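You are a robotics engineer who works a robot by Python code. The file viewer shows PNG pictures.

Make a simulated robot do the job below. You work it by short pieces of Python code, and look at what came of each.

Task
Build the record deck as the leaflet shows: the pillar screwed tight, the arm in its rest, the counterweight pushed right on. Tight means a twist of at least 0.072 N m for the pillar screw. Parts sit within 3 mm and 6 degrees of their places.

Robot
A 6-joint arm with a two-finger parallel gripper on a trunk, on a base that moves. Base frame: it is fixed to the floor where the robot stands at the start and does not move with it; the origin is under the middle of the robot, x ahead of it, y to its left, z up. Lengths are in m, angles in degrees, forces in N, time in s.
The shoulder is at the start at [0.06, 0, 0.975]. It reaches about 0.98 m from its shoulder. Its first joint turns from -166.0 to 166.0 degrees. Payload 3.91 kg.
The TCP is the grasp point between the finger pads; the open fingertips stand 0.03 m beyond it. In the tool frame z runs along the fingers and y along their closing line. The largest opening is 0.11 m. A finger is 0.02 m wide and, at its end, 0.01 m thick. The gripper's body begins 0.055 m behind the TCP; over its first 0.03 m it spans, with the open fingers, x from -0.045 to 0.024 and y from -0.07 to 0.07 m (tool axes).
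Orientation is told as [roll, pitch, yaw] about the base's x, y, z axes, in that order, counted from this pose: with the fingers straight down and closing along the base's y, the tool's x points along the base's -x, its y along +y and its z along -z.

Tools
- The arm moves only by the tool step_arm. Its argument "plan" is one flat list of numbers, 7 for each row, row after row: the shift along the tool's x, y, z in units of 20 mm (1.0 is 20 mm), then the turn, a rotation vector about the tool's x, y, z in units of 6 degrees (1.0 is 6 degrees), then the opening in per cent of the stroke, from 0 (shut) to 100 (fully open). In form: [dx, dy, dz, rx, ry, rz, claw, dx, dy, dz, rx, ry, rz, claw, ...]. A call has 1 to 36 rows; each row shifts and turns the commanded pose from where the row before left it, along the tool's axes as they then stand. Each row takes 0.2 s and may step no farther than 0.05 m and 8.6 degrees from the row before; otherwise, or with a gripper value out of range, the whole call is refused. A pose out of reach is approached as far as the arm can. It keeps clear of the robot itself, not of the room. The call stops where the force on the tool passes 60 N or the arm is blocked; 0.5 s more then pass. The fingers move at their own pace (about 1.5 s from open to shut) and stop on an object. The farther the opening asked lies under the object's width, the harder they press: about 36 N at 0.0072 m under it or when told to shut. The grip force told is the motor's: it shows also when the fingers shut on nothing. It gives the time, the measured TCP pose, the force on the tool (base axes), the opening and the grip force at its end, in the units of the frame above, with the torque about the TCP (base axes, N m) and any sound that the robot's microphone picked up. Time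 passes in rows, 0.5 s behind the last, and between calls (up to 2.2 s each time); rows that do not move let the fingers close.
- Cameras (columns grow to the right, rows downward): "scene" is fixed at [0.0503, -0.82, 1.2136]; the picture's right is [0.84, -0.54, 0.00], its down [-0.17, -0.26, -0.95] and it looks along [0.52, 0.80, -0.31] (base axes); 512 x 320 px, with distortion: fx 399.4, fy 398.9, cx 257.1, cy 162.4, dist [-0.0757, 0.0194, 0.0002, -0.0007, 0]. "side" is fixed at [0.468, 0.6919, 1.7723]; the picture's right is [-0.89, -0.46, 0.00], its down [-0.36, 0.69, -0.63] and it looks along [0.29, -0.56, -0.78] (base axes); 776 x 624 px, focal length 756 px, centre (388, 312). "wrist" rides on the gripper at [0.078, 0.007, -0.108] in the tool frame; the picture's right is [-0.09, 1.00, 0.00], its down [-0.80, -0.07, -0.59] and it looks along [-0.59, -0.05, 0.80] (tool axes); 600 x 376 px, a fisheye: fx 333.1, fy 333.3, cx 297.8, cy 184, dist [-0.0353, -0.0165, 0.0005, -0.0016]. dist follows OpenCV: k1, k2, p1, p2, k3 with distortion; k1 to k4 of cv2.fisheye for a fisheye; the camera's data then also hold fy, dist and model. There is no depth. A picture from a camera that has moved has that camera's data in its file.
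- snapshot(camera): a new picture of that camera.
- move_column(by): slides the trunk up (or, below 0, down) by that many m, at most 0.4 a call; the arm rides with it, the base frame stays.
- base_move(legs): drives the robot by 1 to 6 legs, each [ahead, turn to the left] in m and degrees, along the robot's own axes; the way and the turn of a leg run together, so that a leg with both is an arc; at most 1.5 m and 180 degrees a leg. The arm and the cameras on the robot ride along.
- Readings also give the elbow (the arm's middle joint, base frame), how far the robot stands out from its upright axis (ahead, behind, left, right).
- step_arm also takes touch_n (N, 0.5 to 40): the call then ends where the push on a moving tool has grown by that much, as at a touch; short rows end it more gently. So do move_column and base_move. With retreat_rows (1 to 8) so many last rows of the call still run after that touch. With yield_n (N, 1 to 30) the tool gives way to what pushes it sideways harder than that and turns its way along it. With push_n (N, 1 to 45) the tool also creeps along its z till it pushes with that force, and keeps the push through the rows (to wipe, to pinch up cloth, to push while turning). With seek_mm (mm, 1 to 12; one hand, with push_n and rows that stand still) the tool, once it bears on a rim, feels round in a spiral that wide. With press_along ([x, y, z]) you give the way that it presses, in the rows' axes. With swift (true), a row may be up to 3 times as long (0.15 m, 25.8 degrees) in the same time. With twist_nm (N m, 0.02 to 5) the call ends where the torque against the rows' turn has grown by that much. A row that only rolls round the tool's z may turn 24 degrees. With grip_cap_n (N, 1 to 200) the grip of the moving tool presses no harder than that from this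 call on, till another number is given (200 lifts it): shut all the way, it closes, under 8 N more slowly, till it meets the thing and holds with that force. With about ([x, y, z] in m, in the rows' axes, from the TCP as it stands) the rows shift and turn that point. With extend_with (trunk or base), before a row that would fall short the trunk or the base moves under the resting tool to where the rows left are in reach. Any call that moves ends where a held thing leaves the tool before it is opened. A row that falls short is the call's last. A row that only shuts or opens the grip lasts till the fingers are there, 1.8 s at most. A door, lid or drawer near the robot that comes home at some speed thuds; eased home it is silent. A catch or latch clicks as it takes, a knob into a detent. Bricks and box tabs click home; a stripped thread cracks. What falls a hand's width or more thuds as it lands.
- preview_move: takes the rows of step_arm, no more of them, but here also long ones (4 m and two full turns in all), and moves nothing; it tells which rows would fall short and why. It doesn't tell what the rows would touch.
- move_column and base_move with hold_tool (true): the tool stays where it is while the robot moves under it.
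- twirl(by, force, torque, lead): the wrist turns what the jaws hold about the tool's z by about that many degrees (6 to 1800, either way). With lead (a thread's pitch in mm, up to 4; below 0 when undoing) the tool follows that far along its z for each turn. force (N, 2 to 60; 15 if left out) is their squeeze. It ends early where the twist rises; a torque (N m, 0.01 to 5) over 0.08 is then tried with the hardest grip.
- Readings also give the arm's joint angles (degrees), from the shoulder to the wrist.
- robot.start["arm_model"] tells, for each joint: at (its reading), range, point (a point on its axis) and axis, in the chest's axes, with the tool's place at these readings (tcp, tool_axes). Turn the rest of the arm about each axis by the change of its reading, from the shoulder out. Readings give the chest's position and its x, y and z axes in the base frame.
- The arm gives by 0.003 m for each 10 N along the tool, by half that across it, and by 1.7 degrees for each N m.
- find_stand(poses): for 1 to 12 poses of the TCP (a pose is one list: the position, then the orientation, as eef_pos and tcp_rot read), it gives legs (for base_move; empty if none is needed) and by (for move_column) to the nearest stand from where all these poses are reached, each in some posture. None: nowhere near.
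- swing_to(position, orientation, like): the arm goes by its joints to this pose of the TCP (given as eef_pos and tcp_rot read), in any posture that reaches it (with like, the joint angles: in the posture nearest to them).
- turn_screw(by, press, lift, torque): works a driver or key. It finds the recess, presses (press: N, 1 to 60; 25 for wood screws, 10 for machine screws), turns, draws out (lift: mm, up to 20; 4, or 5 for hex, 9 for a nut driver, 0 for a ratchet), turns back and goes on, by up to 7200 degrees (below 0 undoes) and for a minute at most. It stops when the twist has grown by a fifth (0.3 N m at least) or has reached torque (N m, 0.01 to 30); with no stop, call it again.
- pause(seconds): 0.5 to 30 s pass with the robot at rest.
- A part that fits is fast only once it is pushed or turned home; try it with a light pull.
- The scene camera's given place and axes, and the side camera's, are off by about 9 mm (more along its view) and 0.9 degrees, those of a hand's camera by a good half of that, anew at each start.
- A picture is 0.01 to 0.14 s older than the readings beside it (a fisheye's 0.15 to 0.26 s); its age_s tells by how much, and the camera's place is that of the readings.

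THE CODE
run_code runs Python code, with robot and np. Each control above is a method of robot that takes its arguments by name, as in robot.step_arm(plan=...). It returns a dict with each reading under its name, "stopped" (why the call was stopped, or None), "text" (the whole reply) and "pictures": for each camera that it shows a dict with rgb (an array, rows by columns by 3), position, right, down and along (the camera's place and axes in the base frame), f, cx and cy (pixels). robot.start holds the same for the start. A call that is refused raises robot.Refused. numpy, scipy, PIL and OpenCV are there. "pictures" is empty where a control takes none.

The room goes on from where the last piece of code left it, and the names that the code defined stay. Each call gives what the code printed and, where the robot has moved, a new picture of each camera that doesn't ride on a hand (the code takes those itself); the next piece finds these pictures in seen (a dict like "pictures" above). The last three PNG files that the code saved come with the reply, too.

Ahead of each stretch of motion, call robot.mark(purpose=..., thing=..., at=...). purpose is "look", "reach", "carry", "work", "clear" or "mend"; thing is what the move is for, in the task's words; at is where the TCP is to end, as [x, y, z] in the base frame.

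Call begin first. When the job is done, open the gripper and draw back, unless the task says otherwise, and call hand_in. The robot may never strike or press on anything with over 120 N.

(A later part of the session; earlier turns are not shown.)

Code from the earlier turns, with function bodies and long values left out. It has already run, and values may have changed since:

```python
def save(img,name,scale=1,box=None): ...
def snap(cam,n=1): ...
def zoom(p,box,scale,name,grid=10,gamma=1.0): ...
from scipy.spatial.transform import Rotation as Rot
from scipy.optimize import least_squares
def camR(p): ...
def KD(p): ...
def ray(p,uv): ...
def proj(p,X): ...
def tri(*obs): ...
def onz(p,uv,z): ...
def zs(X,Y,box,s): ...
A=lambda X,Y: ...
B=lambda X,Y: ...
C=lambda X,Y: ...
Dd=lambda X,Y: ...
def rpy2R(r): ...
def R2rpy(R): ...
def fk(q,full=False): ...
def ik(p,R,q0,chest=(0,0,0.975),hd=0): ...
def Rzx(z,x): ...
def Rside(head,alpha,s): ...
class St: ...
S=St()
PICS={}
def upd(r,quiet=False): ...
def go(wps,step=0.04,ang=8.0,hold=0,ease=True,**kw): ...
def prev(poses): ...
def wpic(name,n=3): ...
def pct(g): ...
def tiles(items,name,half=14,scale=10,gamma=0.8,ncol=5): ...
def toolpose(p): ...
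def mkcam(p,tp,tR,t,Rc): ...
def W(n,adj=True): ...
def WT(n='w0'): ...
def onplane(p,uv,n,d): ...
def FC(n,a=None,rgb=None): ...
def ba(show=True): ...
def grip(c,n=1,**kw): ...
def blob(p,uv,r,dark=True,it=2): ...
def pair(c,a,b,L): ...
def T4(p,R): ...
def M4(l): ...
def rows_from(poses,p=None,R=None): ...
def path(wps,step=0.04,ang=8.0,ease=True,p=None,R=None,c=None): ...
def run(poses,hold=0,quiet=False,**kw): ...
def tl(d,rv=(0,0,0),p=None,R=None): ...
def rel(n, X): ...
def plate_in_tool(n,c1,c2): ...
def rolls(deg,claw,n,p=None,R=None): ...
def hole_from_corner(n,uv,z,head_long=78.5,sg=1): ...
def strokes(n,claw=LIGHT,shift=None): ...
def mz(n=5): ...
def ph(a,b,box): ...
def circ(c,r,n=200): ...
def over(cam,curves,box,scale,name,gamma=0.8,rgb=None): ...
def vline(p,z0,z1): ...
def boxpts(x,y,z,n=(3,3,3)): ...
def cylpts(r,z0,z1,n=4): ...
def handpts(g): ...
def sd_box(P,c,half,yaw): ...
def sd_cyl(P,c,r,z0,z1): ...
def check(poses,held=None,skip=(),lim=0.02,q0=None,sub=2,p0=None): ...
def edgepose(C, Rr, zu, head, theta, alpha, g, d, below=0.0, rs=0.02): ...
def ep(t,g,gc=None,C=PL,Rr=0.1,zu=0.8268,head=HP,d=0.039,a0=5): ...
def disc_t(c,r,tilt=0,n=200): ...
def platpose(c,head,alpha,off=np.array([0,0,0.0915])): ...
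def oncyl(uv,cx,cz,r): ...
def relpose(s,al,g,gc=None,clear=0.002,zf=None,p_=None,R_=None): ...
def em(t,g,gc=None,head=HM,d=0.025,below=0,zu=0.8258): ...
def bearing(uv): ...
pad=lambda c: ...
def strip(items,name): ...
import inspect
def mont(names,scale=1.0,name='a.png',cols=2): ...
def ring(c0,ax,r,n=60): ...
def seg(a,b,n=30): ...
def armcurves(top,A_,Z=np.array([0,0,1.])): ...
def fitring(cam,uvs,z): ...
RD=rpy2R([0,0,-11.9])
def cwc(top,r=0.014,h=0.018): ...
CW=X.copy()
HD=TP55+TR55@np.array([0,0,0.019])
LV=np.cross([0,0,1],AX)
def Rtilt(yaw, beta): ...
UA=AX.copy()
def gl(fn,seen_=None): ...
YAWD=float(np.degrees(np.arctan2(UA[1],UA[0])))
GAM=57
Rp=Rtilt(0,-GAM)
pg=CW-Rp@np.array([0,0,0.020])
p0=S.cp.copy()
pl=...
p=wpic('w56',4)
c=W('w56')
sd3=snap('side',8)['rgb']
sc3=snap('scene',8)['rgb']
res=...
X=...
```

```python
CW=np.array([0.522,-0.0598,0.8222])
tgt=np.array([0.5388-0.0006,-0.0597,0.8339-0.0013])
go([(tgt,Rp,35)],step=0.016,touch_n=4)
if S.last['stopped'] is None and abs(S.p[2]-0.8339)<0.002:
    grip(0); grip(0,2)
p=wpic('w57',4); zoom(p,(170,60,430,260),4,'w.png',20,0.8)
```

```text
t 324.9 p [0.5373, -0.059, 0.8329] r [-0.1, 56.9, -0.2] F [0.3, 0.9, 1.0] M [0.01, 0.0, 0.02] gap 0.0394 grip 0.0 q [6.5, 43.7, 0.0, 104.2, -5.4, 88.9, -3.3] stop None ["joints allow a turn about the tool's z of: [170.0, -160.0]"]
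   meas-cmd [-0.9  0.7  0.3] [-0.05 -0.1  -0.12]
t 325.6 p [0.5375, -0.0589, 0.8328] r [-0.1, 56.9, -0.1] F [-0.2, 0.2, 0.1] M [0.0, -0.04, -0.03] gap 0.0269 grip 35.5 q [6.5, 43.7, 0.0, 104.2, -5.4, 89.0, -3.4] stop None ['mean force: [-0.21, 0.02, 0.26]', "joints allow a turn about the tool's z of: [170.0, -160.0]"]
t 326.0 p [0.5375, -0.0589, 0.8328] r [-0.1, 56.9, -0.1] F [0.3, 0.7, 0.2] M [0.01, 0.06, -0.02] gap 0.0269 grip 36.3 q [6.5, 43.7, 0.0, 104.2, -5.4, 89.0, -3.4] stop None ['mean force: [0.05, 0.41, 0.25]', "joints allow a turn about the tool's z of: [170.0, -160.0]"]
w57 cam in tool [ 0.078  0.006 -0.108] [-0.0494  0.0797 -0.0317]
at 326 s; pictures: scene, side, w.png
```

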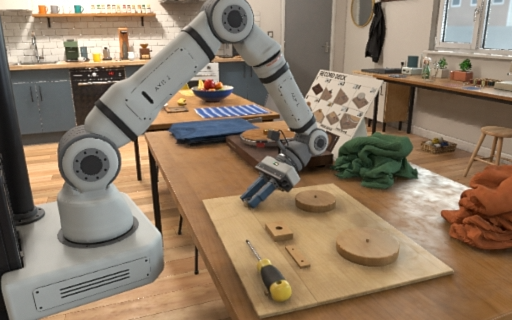

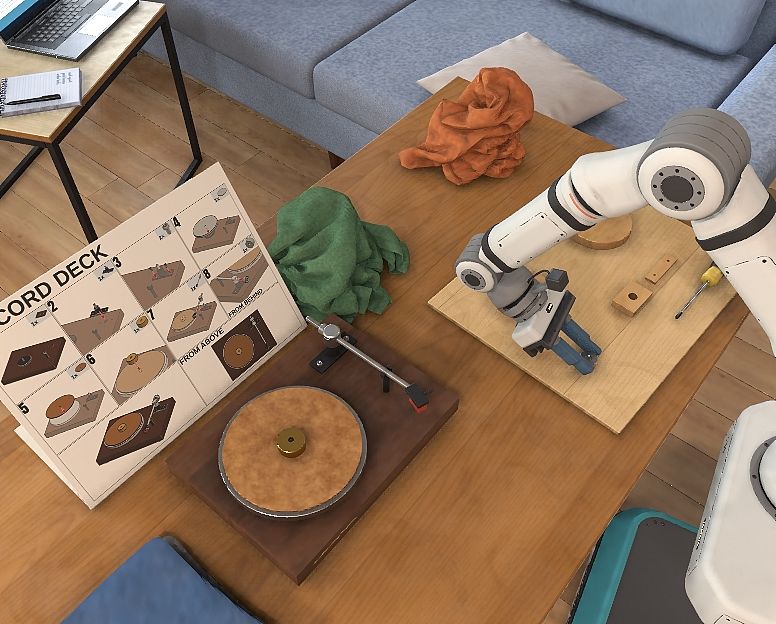

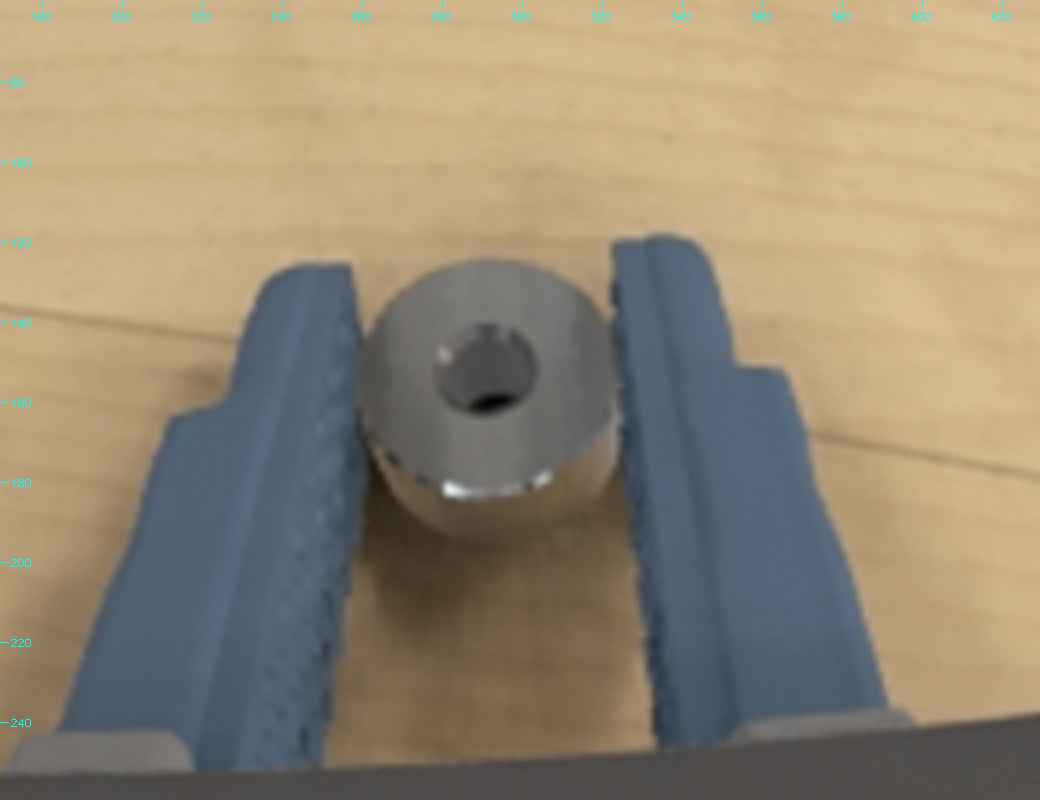

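```python
ct=WT('w57'); NT=S.R.T@np.array([0,0,1.]); print('axis in tool',NT)
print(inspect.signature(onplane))
def hitplane(cam,uv,p,n):
    d=ray(cam,uv); return cam['position']+d*((p-cam['position'])@n)/(d@n)
for zt in (0.8215,0.8225,0.8235):
    pp=S.R.T@(np.array([S.p[0],S.p[1],zt])-S.p); H=hitplane(ct,(291.2,151.5),pp,NT)
    print(zt,H*1000,'R rim',[round(1000*np.linalg.norm(hitplane(ct,uv,pp,NT)-H),1) for uv in [(293,123.8),(292,181),(259.8,154),(323,152)]],'R chamfer',[round(1000*np.linalg.norm(hitplane(ct,uv,pp,NT)-H),1) for uv in [(291,140),(291,163.2),(278.2,152),(304.2,151)]])
pp=S.R.T@(np.array([S.p[0],S.p[1],0.8218])-S.p); HT=hitplane(ct,(291.2,151.5),pp,NT)
over(ct,[(ring(HT,NT,.013),(255,0,0)),(ring(HT-NT*.001,NT,.014),(255,255,0)),(ring(HT-NT*.015,NT,.014),(0,0,255)),(ring(HT,NT,.0055,30),(0,255,0)),(ring(HT-NT*.0015,NT,.004,30),(0,255,255))],(250,115,335,205),11,'a.png',0.8)
Rq=Rtilt(YAWD,33.1); print('face normal on deck',Rq@NT,-UA)
cwp=np.vstack([ring(HT,NT,.014,16),ring(HT-NT*.016,NT,.014,16)])
def cwpose(s,dl=0,dz=0): return HD+s*UA+dl*LV+[0,0,dz]-Rq@HT
p0=S.cp.copy()
pl=path([(p0+[0.003,0,0.025],Rp,0),(p0+[0.06,0.02,0.10],Rtilt(-2,-42),0),([0.80,0.09,0.975],Rtilt(-9,12),0),(cwpose(0.056,0,0.04),Rq,0),(cwpose(0.059,0,0.0),Rq,0)],step=0.034,ang=7)
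print(len(pl),cwpose(0.059)); check(pl,held=(0.027,cwp),skip=('cw',),lim=0.035,sub=3); prev(pl)
```

```text
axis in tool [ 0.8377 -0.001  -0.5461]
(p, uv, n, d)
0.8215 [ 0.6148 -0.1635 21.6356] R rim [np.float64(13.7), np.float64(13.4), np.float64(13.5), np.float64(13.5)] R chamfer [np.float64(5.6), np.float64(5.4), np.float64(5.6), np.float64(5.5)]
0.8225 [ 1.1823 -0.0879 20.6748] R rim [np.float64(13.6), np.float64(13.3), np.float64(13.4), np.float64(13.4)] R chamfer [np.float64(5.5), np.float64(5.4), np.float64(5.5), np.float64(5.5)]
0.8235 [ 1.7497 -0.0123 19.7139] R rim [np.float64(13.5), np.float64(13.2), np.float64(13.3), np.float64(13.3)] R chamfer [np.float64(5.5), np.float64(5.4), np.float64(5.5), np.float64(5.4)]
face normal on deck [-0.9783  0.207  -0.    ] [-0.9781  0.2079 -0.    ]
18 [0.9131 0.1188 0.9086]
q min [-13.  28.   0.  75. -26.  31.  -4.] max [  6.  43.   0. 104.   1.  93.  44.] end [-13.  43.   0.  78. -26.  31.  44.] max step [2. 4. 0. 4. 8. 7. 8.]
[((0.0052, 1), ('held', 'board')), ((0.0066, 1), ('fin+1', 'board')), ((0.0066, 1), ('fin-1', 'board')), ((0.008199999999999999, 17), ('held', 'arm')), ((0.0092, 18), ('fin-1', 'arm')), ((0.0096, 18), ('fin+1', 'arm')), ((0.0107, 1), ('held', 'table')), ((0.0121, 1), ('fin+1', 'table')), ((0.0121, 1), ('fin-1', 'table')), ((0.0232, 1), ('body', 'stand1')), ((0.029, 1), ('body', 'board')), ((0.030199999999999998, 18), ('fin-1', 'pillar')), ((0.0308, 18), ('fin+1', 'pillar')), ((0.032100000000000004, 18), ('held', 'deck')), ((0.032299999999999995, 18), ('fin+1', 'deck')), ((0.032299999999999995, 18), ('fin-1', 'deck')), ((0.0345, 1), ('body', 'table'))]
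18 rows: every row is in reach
at 326 s; pictures: scene, side, a.png
```

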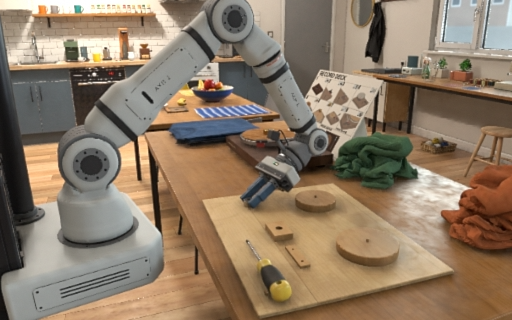

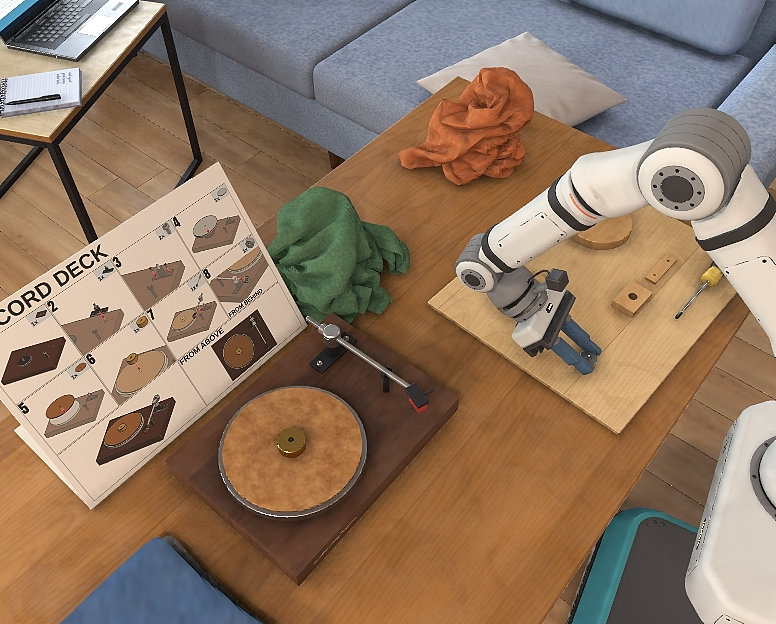

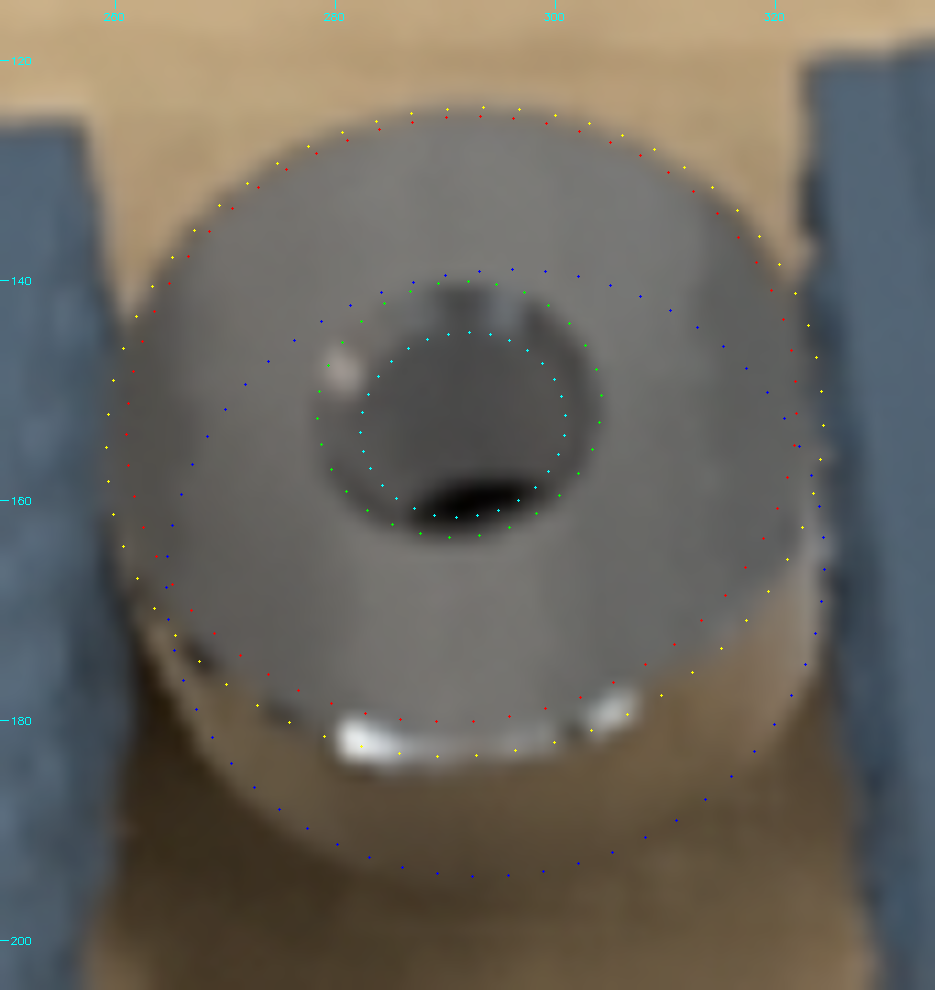

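```python
pl=path([(p0+[0.003,0,0.025],Rp,0),(p0+[0.06,0.02,0.10],Rtilt(-2,-42),0),([0.80,0.09,0.975],Rtilt(-9,14),0),(cwpose(0.055,0,0.045),Rq,0),(cwpose(0.061,0,0.018),Rq,0),(cwpose(0.060,0,0.0),Rq,0)],step=0.03,ang=7)
check(pl,held=(0.027,cwp),skip=('cw',),lim=0.02,sub=3)
robot.mark(purpose='carry',thing='counterweight',at=[float(x) for x in cwpose(0.060)])
run(pl,hold=2)
p=wpic('w58',5); zoom(p,(170,0,430,260),4,'w.png',20,0.8)
```

```text
q min [-13.  28.   0.  76. -26.  31.  -4.] max [  6.  44.   0. 104.   1.  93.  44.] end [-13.  44.   0.  77. -26.  31.  44.] max step [2. 4. 0. 3. 5. 6. 5.]
[((0.0045, 1), ('held', 'board')), ((0.006, 1), ('fin+1', 'board')), ((0.006, 1), ('fin-1', 'board')), ((0.0094, 20), ('fin-1', 'arm')), ((0.0096, 20), ('fin+1', 'arm')), ((0.01, 1), ('held', 'table')), ((0.0105, 19), ('held', 'arm')), ((0.0115, 1), ('fin+1', 'table')), ((0.0115, 1), ('fin-1', 'table'))]
t 330.7 p [0.9133, 0.1169, 0.91] r [-0.3, -33.3, -12.1] F [0.3, 0.4, -0.7] M [0.01, 0.04, 0.01] gap 0.0269 grip 36.4 q [-12.8, 43.5, 0.0, 77.5, -27.0, 31.2, 44.8] stop None ['mean force: [0.09, 0.01, -0.4]', "joints allow a turn about the tool's z of: [130.0, -210.0]"]
   meas-cmd [-0.8 -1.7  1.4] [-0.29 -0.14 -0.26]
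w58 cam in tool [ 0.0801  0.0071 -0.108 ] [-0.0561  0.0297  0.0104]
at 331 s; pictures: scene, side, w.png
```

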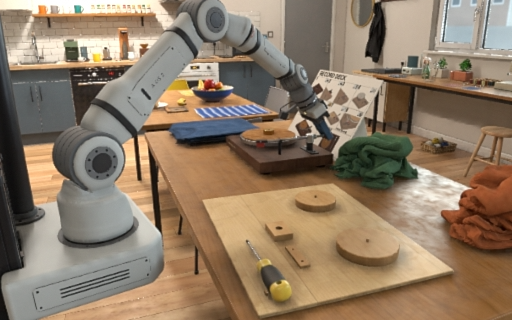

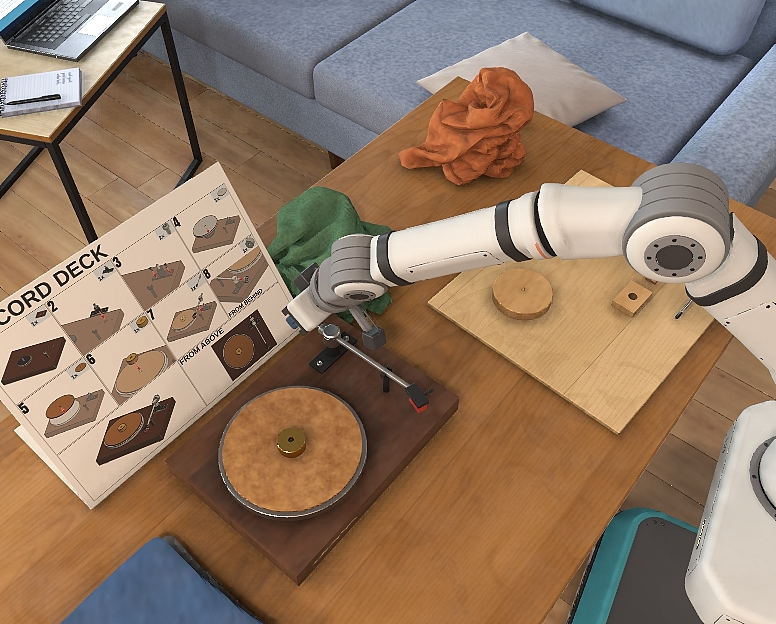

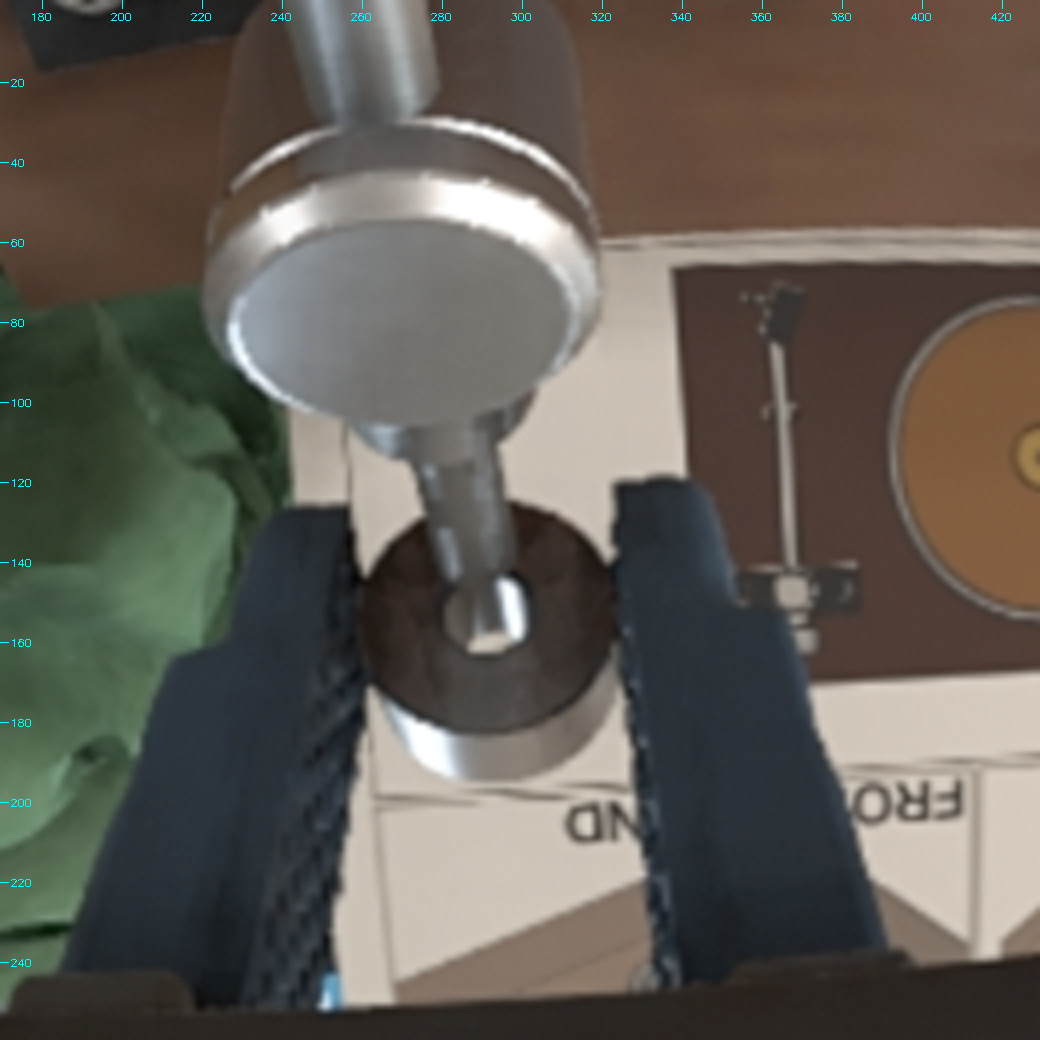

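```python
ct=WT('w58'); TP58=S.p.copy(); TR58=S.R.copy()
zoom(ct['rgb'],(250,95,335,200),10,'a.png',5,0.6)
zoom(ct['rgb'],(215,0,325,120),9,'b.png',5,0.8)
zoom(PICS['w55']['rgb'],(250,105,330,210),10,'c.png',5,0.8)
```

```text
at 331 s; pictures: a.png, b.png, c.png
```

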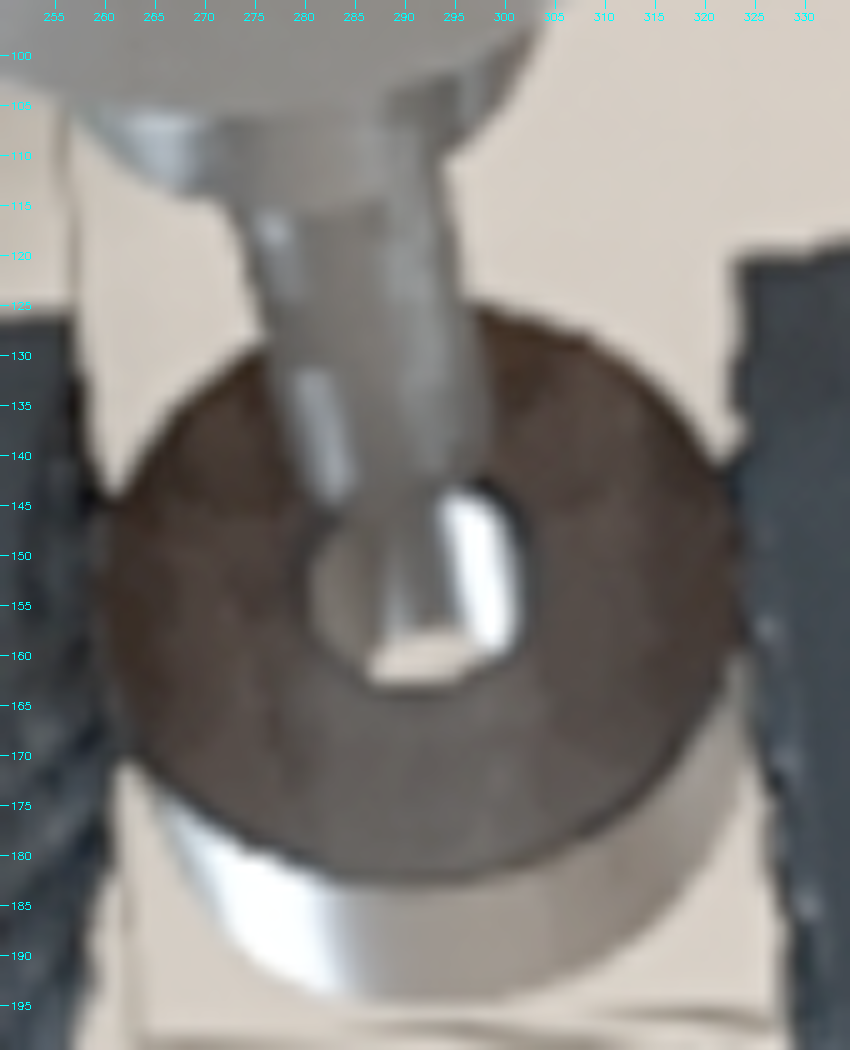

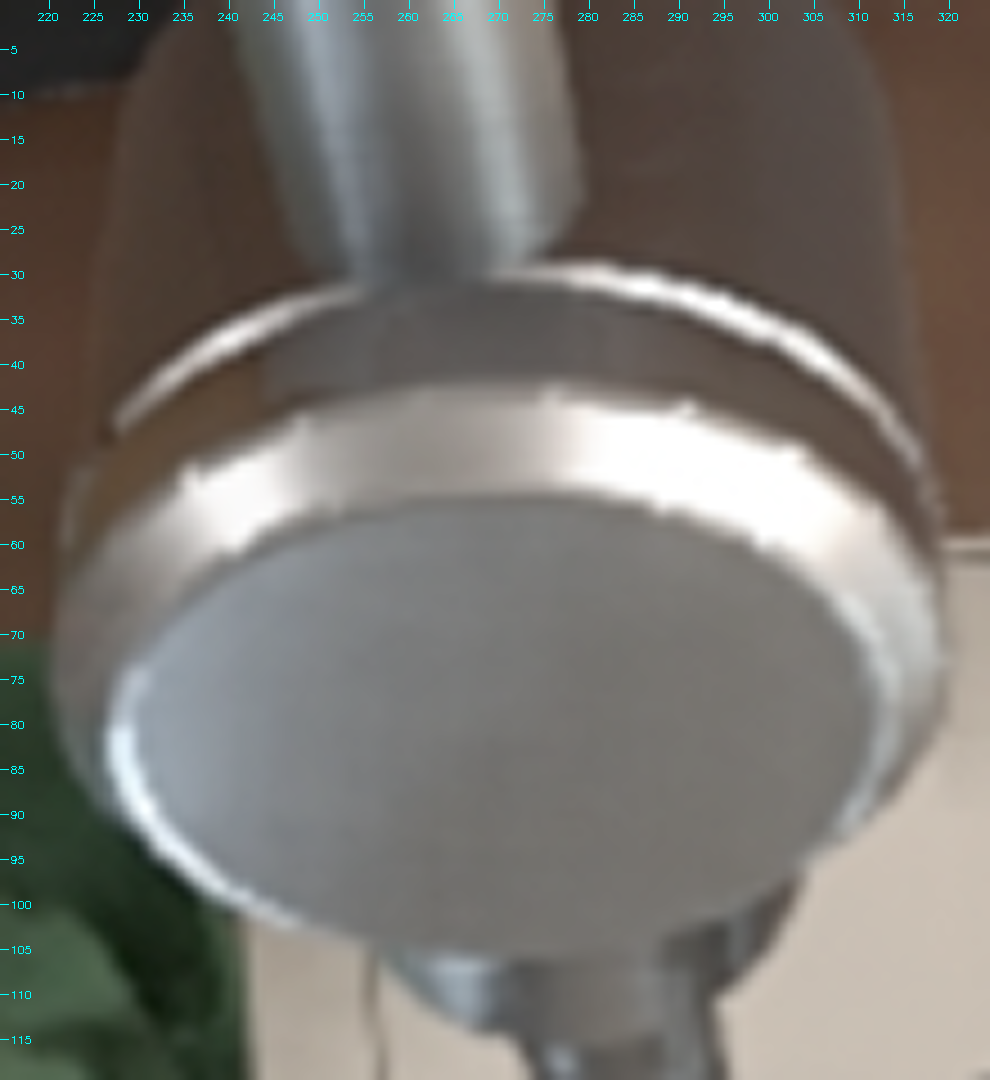

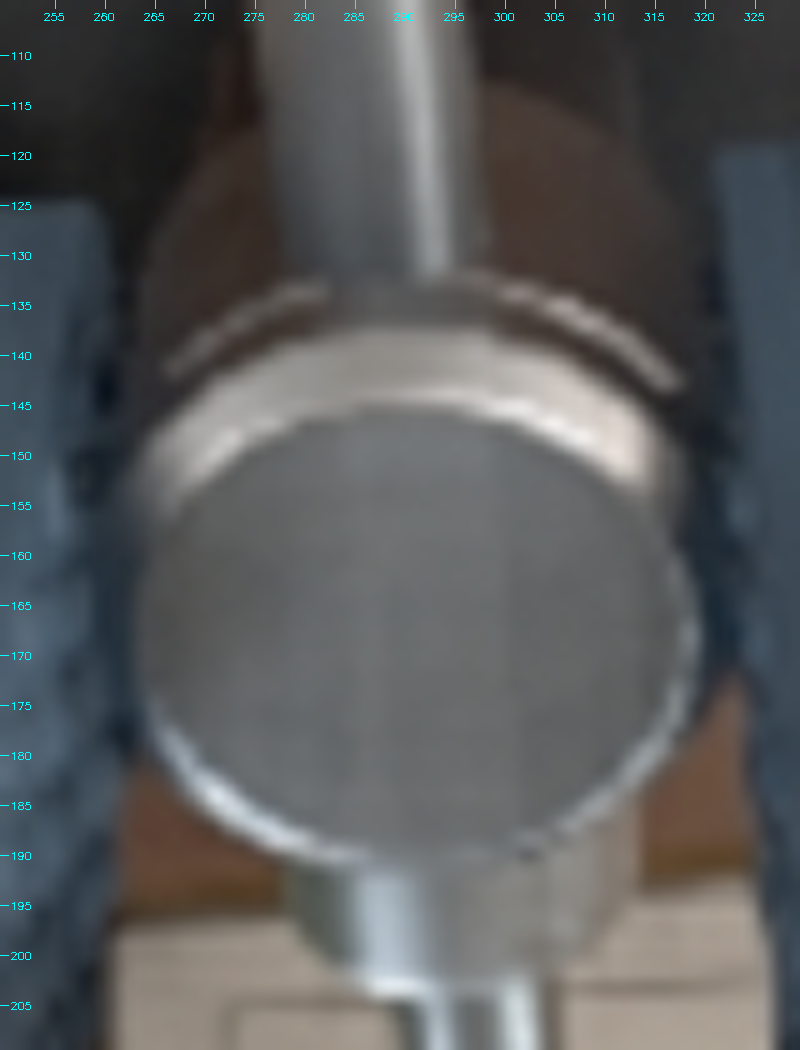

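```python
c55=WT('w55'); c58=WT('w58')
def armmodel(x):
    rt,d1,da,sc_,rc,se,rs=x[:7]; Z=np.array([0,0,1.]); U=np.array([1.,0,0]); a=np.linspace(0,2*np.pi,400)
    jy=.004*np.cos(a); 
    return dict(top=ring([0,0,0],Z,rt,400),step=ring([0,0,-d1],Z,.0129,400),collar=ring([sc_,0,-da],U,rc,400),end=ring([se,0,-da],U,rs,400),
      junc=np.c_[-np.sqrt(.013**2-jy**2),jy,-da+.004*np.sin(a)])
obs={'w55':dict(top=[(290,144.7),(291,191.2),(263.2,168),(319.6,166)],step=[(280,133.6),(300,133),(267,141),(317,142.7)],collar=[(295,204.2),(279,196),(287,203)],end=[(301,243.7),(293.6,239),(308.5,238)],junc=[(287.5,132.2)]),
 'w58':dict(top=[(270,54.3),(226.5,83),(314.5,78),(275,106),(240,99.5),(300,60),(242,60)],step=[(250,32.8),(280,29.7),(228,46),(300,35.5),(316,50)],collar=[(265,112),(280,115.5),(300,103.5),(259,107),(294,110)],end=[(288,146.5),(280,143),(297.5,139)],junc=[(263,31),(247.5,23),(279,20)])}
def frames(x):
    R55=np.diag([-1.,1,-1]); t55=x[7:10]
    Rw=Rot.from_euler('zy',[np.radians(YAWD)+x[13],0]).as_matrix()@Rot.from_euler('y',x[14]).as_matrix(); return {'w55':(R55,t55,c55),'w58':(TR58.T@Rw,x[10:13],c58)}
def resid(x):
    M=armmodel(x); out=[]
    for n,(R_,t_,cam) in frames(x).items():
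        for k,pts in obs[n].items():
            uv=proj(cam,M[k]@R_.T+t_)
            for q_ in pts:
                i=np.argmin(np.linalg.norm(uv-q_,axis=1)); tg=uv[(i+1)%400]-uv[i-1]; tg/=np.linalg.norm(tg)+1e-9; e=q_-uv[i]; out.append(e[0]*tg[1]-e[1]*tg[0])
    return np.r_[out,(x[9]-0.0095)/.0015*.5,x[13]/np.radians(.7)*.5,x[14]/np.radians(.4)*.5,(x[6]-.0036)/.0003*.5]
x0=np.r_[.011,.006,.010,.021,.0075,.050,.0036,0,0,.0095,TR58.T@(HD+[0,0,.01]-TP58),0,0]
so=least_squares(resid,x0,x_scale=.001,diff_step=None); x=so.x; print(np.round(x*1000,2),np.round(so.fun,1))
R_,t_,_=frames(x)['w58']
hole=R_.T@(HT-t_)-[0,0,-x[2]]; print('bore centre in the arm frame (along, left, up) mm',hole*1000,'axis',np.degrees(R_.T@NT))
print('hub axis in base',TP58+TR58@(t_+R_@[0,0,-x[2]]))
M=armmodel(x); over(c58,[(M[k][::8]@R_.T+t_,(255,0,0)) for k in M]+[(ring(HT,NT,.0055,30),(0,255,0)),(ring(HT,NT,.0135,50),(0,255,0))],(215,0,335,200),6,'a.png',0.7)
```

```text
[ 11.14   6.56   9.98  20.03   7.53  49.21   3.79   0.48  -0.03   8.57  45.66  -0.24 -19.14  -6.25   3.43] [ 0.6  0.1  0.5 -0.3  0.   0.  -0.3 -0.4  0.2  0.5  0.  -0.1  0.3 -0.3 -0.3  0.8 -0.2 -0.6  0.3  0.2 -0.4 -0.2  0.4 -0.1 -0.1 -0.1  0.1 -0.4  0.2
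 -0.1 -0.1 -0.   0.1  0.3 -0.2  0.  -0.  -0.6 -0.3 -0.3  0.2  0.3]
bore centre in the arm frame (along, left, up) mm [59.7682  0.1523  0.9824] axis [-57.2942  -0.149   -0.3967]
hub axis in base [0.8656 0.127  0.891 ]
at 331 s; pictures: a.png
```

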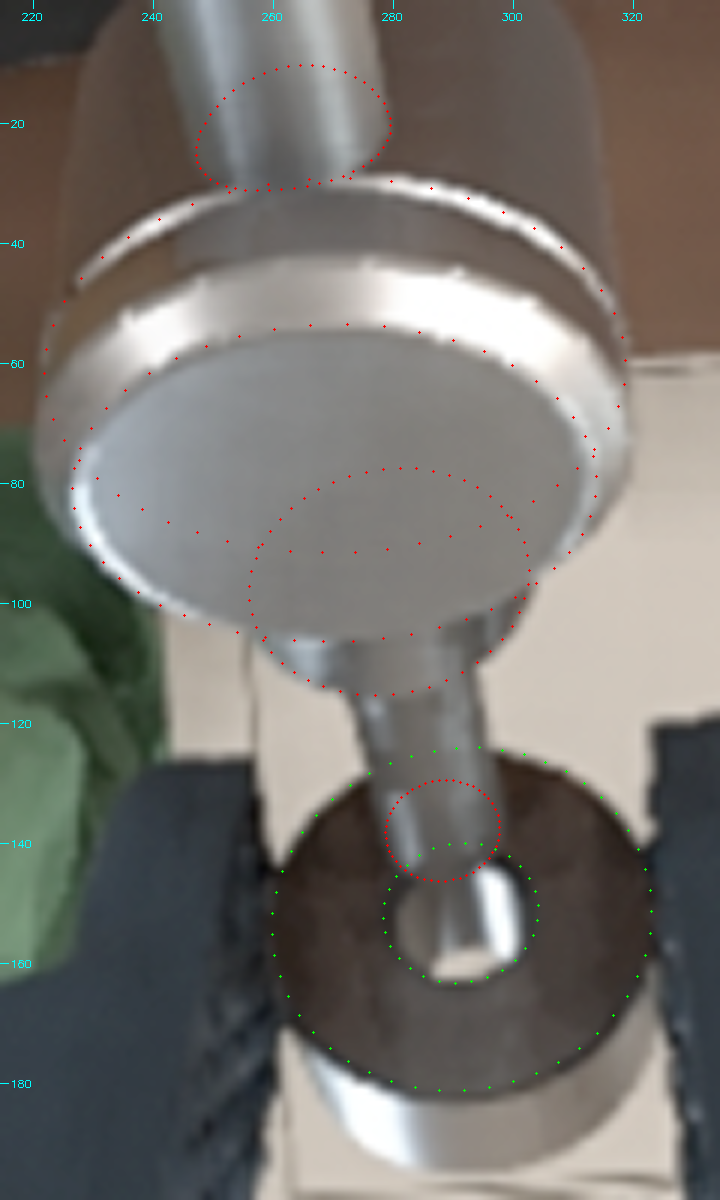

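```python
UW=TR58@R_[:,0]; UW[2]=0; UW/=np.linalg.norm(UW); LW=np.cross([0,0,1],UW); print(UW)
PL0=TP58-hole[0]*UW-hole[1]*LW-[0,0,hole[2]+0.0001]   # measured TCP with the bore's face on the hub's axis
def st():
    e=S.p+S.R@HT-(PL0+TR58@HT); print('   bore: along %.1f left %.1f up %.1f'%(e@UW*1000,e@LW*1000,e[2]*1000),' F(al,left,up)',np.round([np.array(S.last['tool_force'])@v for v in (UW,LW,[0,0,1])],1) if 'tool_force' in S.last else list(S.last.keys())); return np.array([e@UW,e@LW,e[2]])
e=st()
robot.mark(purpose='work',thing='counterweight',at=[float(v) for v in PL0+0.020*UW])
tgt=S.cp+(0.0515-e[0])*UW-e[1]*LW-[0,0,e[2]]
run(path([(tgt,Rq,0)],step=0.004),hold=2,touch_n=3); e=st()
p=wpic('w59',5); over(WT('w59'),[],(230,60,350,200),8,'w.png',0.7)
```

```text
[ 0.9768 -0.214   0.    ]
   bore: along 59.8 left 0.2 up 1.1  F(al,left,up) ['stopped', 'text', 'time_s', 'eef_pos', 'tcp_rot', 'wrist_force', 'mean force', 'ft_torque', 'finger_gap', 'grip_force', 'joint angles', 'elbow', "joints allow a turn about the tool's z of", 'trunk travel left (down, up)', 'robot x, y, heading', 'stands out', 'chest position', 'chest axes', 'pictures']
t 332.1 p [0.9069, 0.1196, 0.9088] r [-0.2, -33.3, -12.1] F [-0.9, 0.3, -0.3] M [0.0, 0.0, -0.03] gap 0.0269 grip 35.6 q [-13.1, 42.6, 0.0, 79.4, -28.0, 30.5, 46.1] stop None ['mean force: [-0.09, 0.02, -0.42]', "joints allow a turn about the tool's z of: [120.0, -220.0]"]
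   meas-cmd [ 1.  -0.6  1.3] [-0.21 -0.16 -0.21]
   bore: along 52.9 left 1.5 up -0.1  F(al,left,up) ['stopped', 'text', 'time_s', 'eef_pos', 'tcp_rot', 'wrist_force', 'mean force', 'ft_torque', 'finger_gap', 'grip_force', 'joint angles', 'elbow', "joints allow a turn about the tool's z of", 'trunk travel left (down, up)', 'robot x, y, heading', 'stands out', 'chest position', 'chest axes', 'pictures']
w59 cam in tool [ 0.0804  0.0053 -0.1076] [ 0.0333  0.044  -0.064 ]
at 332 s; pictures: scene, side, w.png
```

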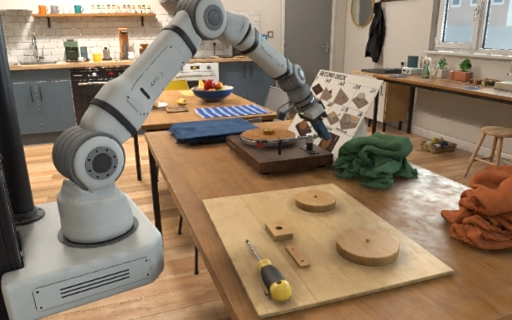

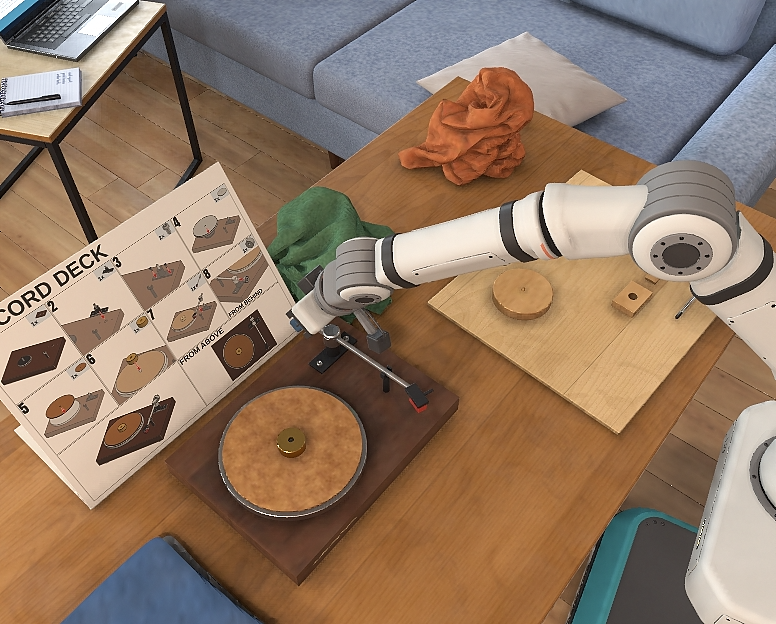

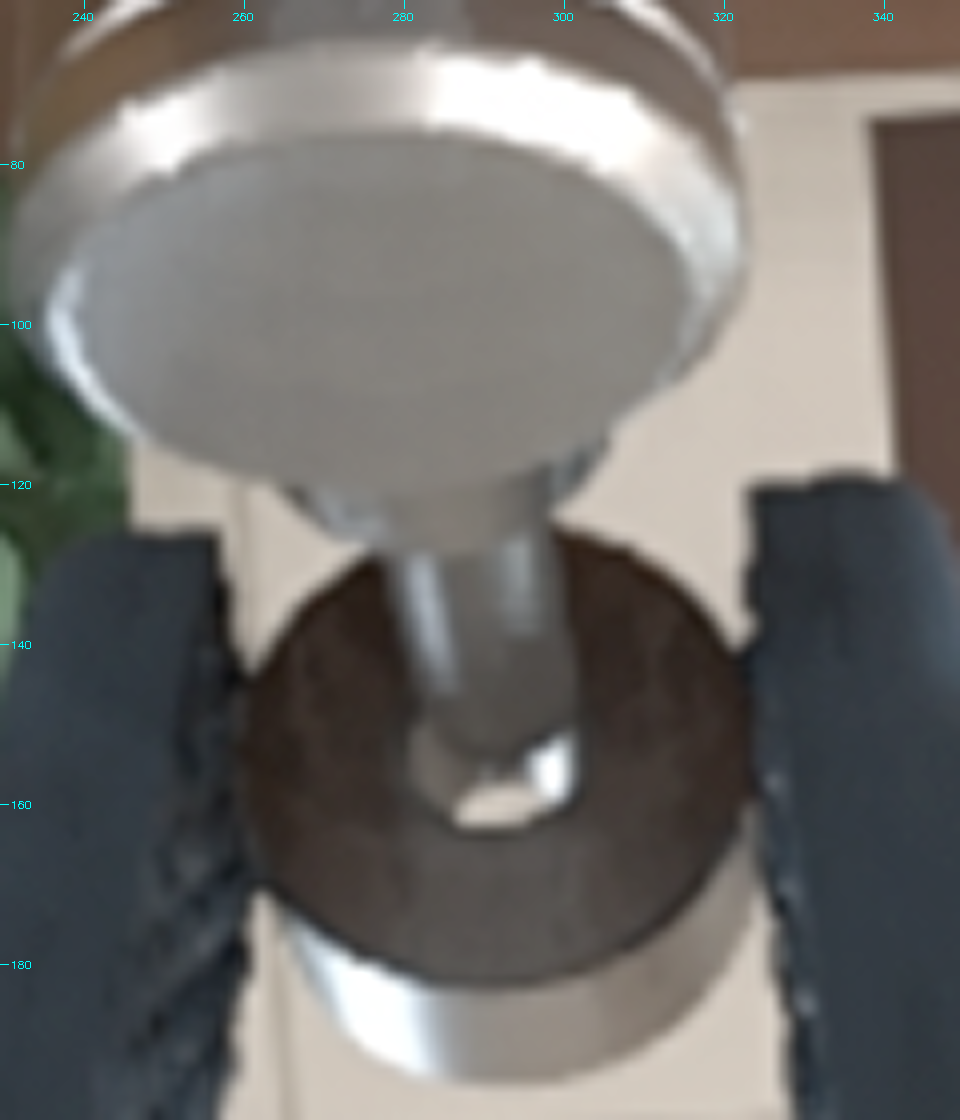

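```python
XF=x.copy(); MA=armmodel(XF); RWA=TR58@R_
def fitarm(n,ob,t0=None):
    cam=WT(n); Rr=PICS[n]['tR'].T@RWA
    def rs(t):
        out=[]
        for k,pts in ob.items():
            uv=proj(cam,MA[k]@Rr.T+t)
            for q_ in pts:
                i=np.argmin(np.linalg.norm(uv-q_,axis=1)); tg=uv[(i+1)%400]-uv[i-1]; tg/=np.linalg.norm(tg)+1e-9; e=q_-uv[i]; out.append(e[0]*tg[1]-e[1]*tg[0])
        return np.array(out)
    t0=PICS[n]['tR'].T@(TP58+TR58@XF[10:13]-PICS[n]['tp'])
    s=least_squares(rs,t0,x_scale=.001); t=s.x; h=Rr.T@(HT-t)+[0,0,XF[2]]
    print('res',np.round(s.fun,1),'bore (along,left,up) mm',np.round(h*1000,2))
    over(cam,[(MA[k][::8]@Rr.T+t,(255,0,0)) for k in MA]+[(ring(HT,NT,.0055,30),(0,255,0)),(ring(HT,NT,.0135,50),(0,255,0))],(225,40,345,215),6,'a.png',0.7); return h
h=fitarm('w59',dict(top=[(279,75.6),(235.3,99.5),(317.8,95),(246,114),(305,81),(250,81.5),(262,119.5),(300,116.5)],collar=[(270,124.5),(286,129),(303,118)],end=[(292,154.8),(301.5,146)]))
```

```text
res [ 0.6 -0.9 -0.3 -0.1  0.   0.2  0.4  0.3 -0.4  0.7 -0.3 -0.6  0.7] bore (along,left,up) mm [52.05 -0.52  0.6 ]
at 332 s; pictures: a.png
```

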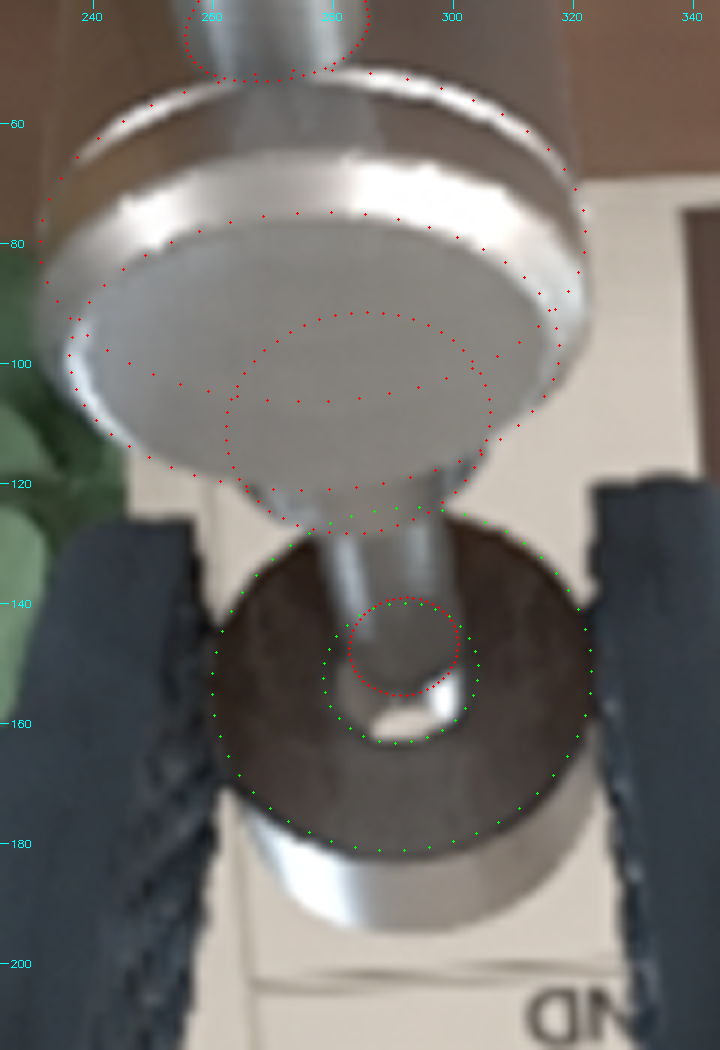

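```python
def st():
    e=S.p+S.R@HT-(PL0+TR58@HT); F=np.array(S.last.get('mean force') or S.last['wrist_force'])+[0,0,0.4]
    print('   bore by pose: along %.1f left %.1f up %.1f'%(e@UW*1000,e@LW*1000,e[2]*1000),' F(al,left,up)',np.round([F@UW,F@LW,F[2]],1)); return np.array([e@UW,e@LW,e[2]])
CB=S.cp-h[0]*UW+0.0004*LW-[0,0,0.0007]     # commanded TCP for s=0
ss=[0.0505,0.049,0.0475,0.046,0.044,0.041,0.038,0.035,0.032,0.029,0.026,0.024,0.022,0.0205,0.019,0.018]
run([(CB+s*UW,Rq,0) for s in ss],touch_n=4); e=st(); print('cmd s',(S.cp-CB)@UW)
p=wpic('w60',5); over(WT('w60'),[],(220,40,360,240),6,'w.png',0.7)
```

```text
t 335.8 p [0.877, 0.1267, 0.9076] r [-0.3, -33.4, -12.1] F [2.3, -0.8, -0.8] M [-0.03, -0.06, 0.0] gap 0.0269 grip 36.0 q [-14.4, 39.0, 0.0, 86.2, -31.9, 28.2, 51.4] stop stopped in row 16: the force on the tool changed by as much as was asked; the commanded pose now lies on the row's line, as far along as the tool got ["joints allow a turn about the tool's z of: [120.0, -220.0]", "stopped in row 16: the force on the tool changed by as much as was asked; the commanded pose now lies on the row's line, as far along as the tool got"]
   meas-cmd [-0.1 -0.2  0.8] [-0.31 -0.24 -0.26]
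   bore by pose: along 22.2 left 2.0 up -1.3  F(al,left,up) [ 2.4 -0.3 -0.4]
cmd s 0.02239999999999996
w60 cam in tool [ 0.0795  0.006  -0.1081] [-0.0125  0.0867  0.0042]
at 336 s; pictures: scene, side, w.png
```

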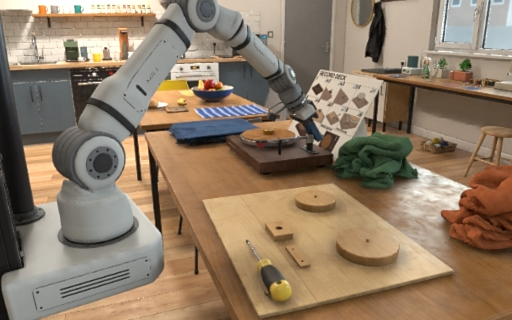

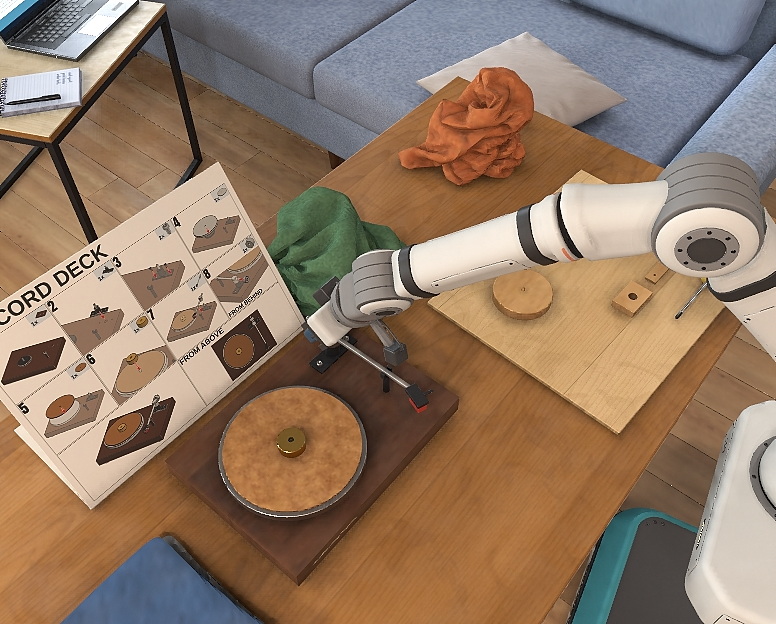

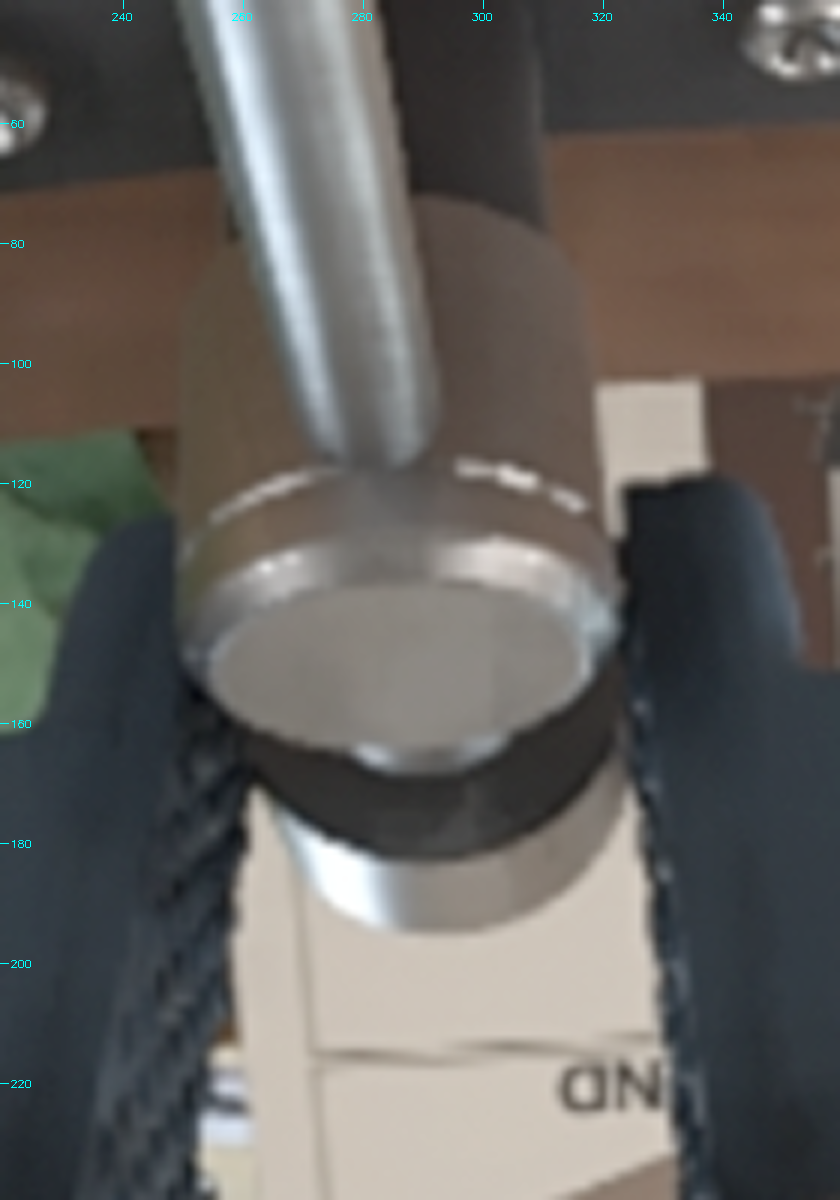

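```python
h=fitarm('w60',dict(top=[(286,136.3),(254,151),(317.5,149),(270,162.2),(305,161)],step=[(265,120.5),(300,117.8),(315,123)],collar=[(290,168.3),(280,165.5),(302,165)],junc=[(282,117.5),(292.5,108),(270.5,110)]))
sc4=snap('scene',8)['rgb']; zoom(sc4,(295,115,340,160),18,'b.png',5,0.7)
print(S.last['text'])
```

```text
res [-0.5 -0.3  0.4  0.9  0.4  0.3  0.2 -0.1  0.7  0.5  1.2 -0.5 -0.9 -1.1] bore (along,left,up) mm [22.36  0.09 -0.84]
time_s: 335.8
eef_pos: [0.877, 0.1267, 0.9076]
tcp_rot: [-0.3, -33.4, -12.1]
wrist_force: [2.3, -0.8, -0.8]
ft_torque: [-0.03, -0.06, 0.0]
finger_gap: 0.0269
grip_force: 36.0
joint angles: [-14.4, 39.0, 0.0, 86.2, -31.9, 28.2, 51.4]
elbow: [0.454, 0.0694, 1.2607]
joints allow a turn about the tool's z of: [120.0, -220.0]
trunk travel left (down, up): [-0.4, 0.21]
robot x, y, heading: [0.1192, -0.0013, 0.0]
stands out: [0.785, 0.26, 0.263, 0.263]
chest position: [0.1208, -0.0003, 0.9738]
chest axes: [[1.0, 0.0, -0.0005], [0.0, 1.0, 0.0], [0.0005, 0.0, 1.0]]
stopped in row 16: the force on the tool changed by as much as was asked; the commanded pose now lies on the row's line, as far along as the tool got
at 336 s; pictures: a.png, b.png
```

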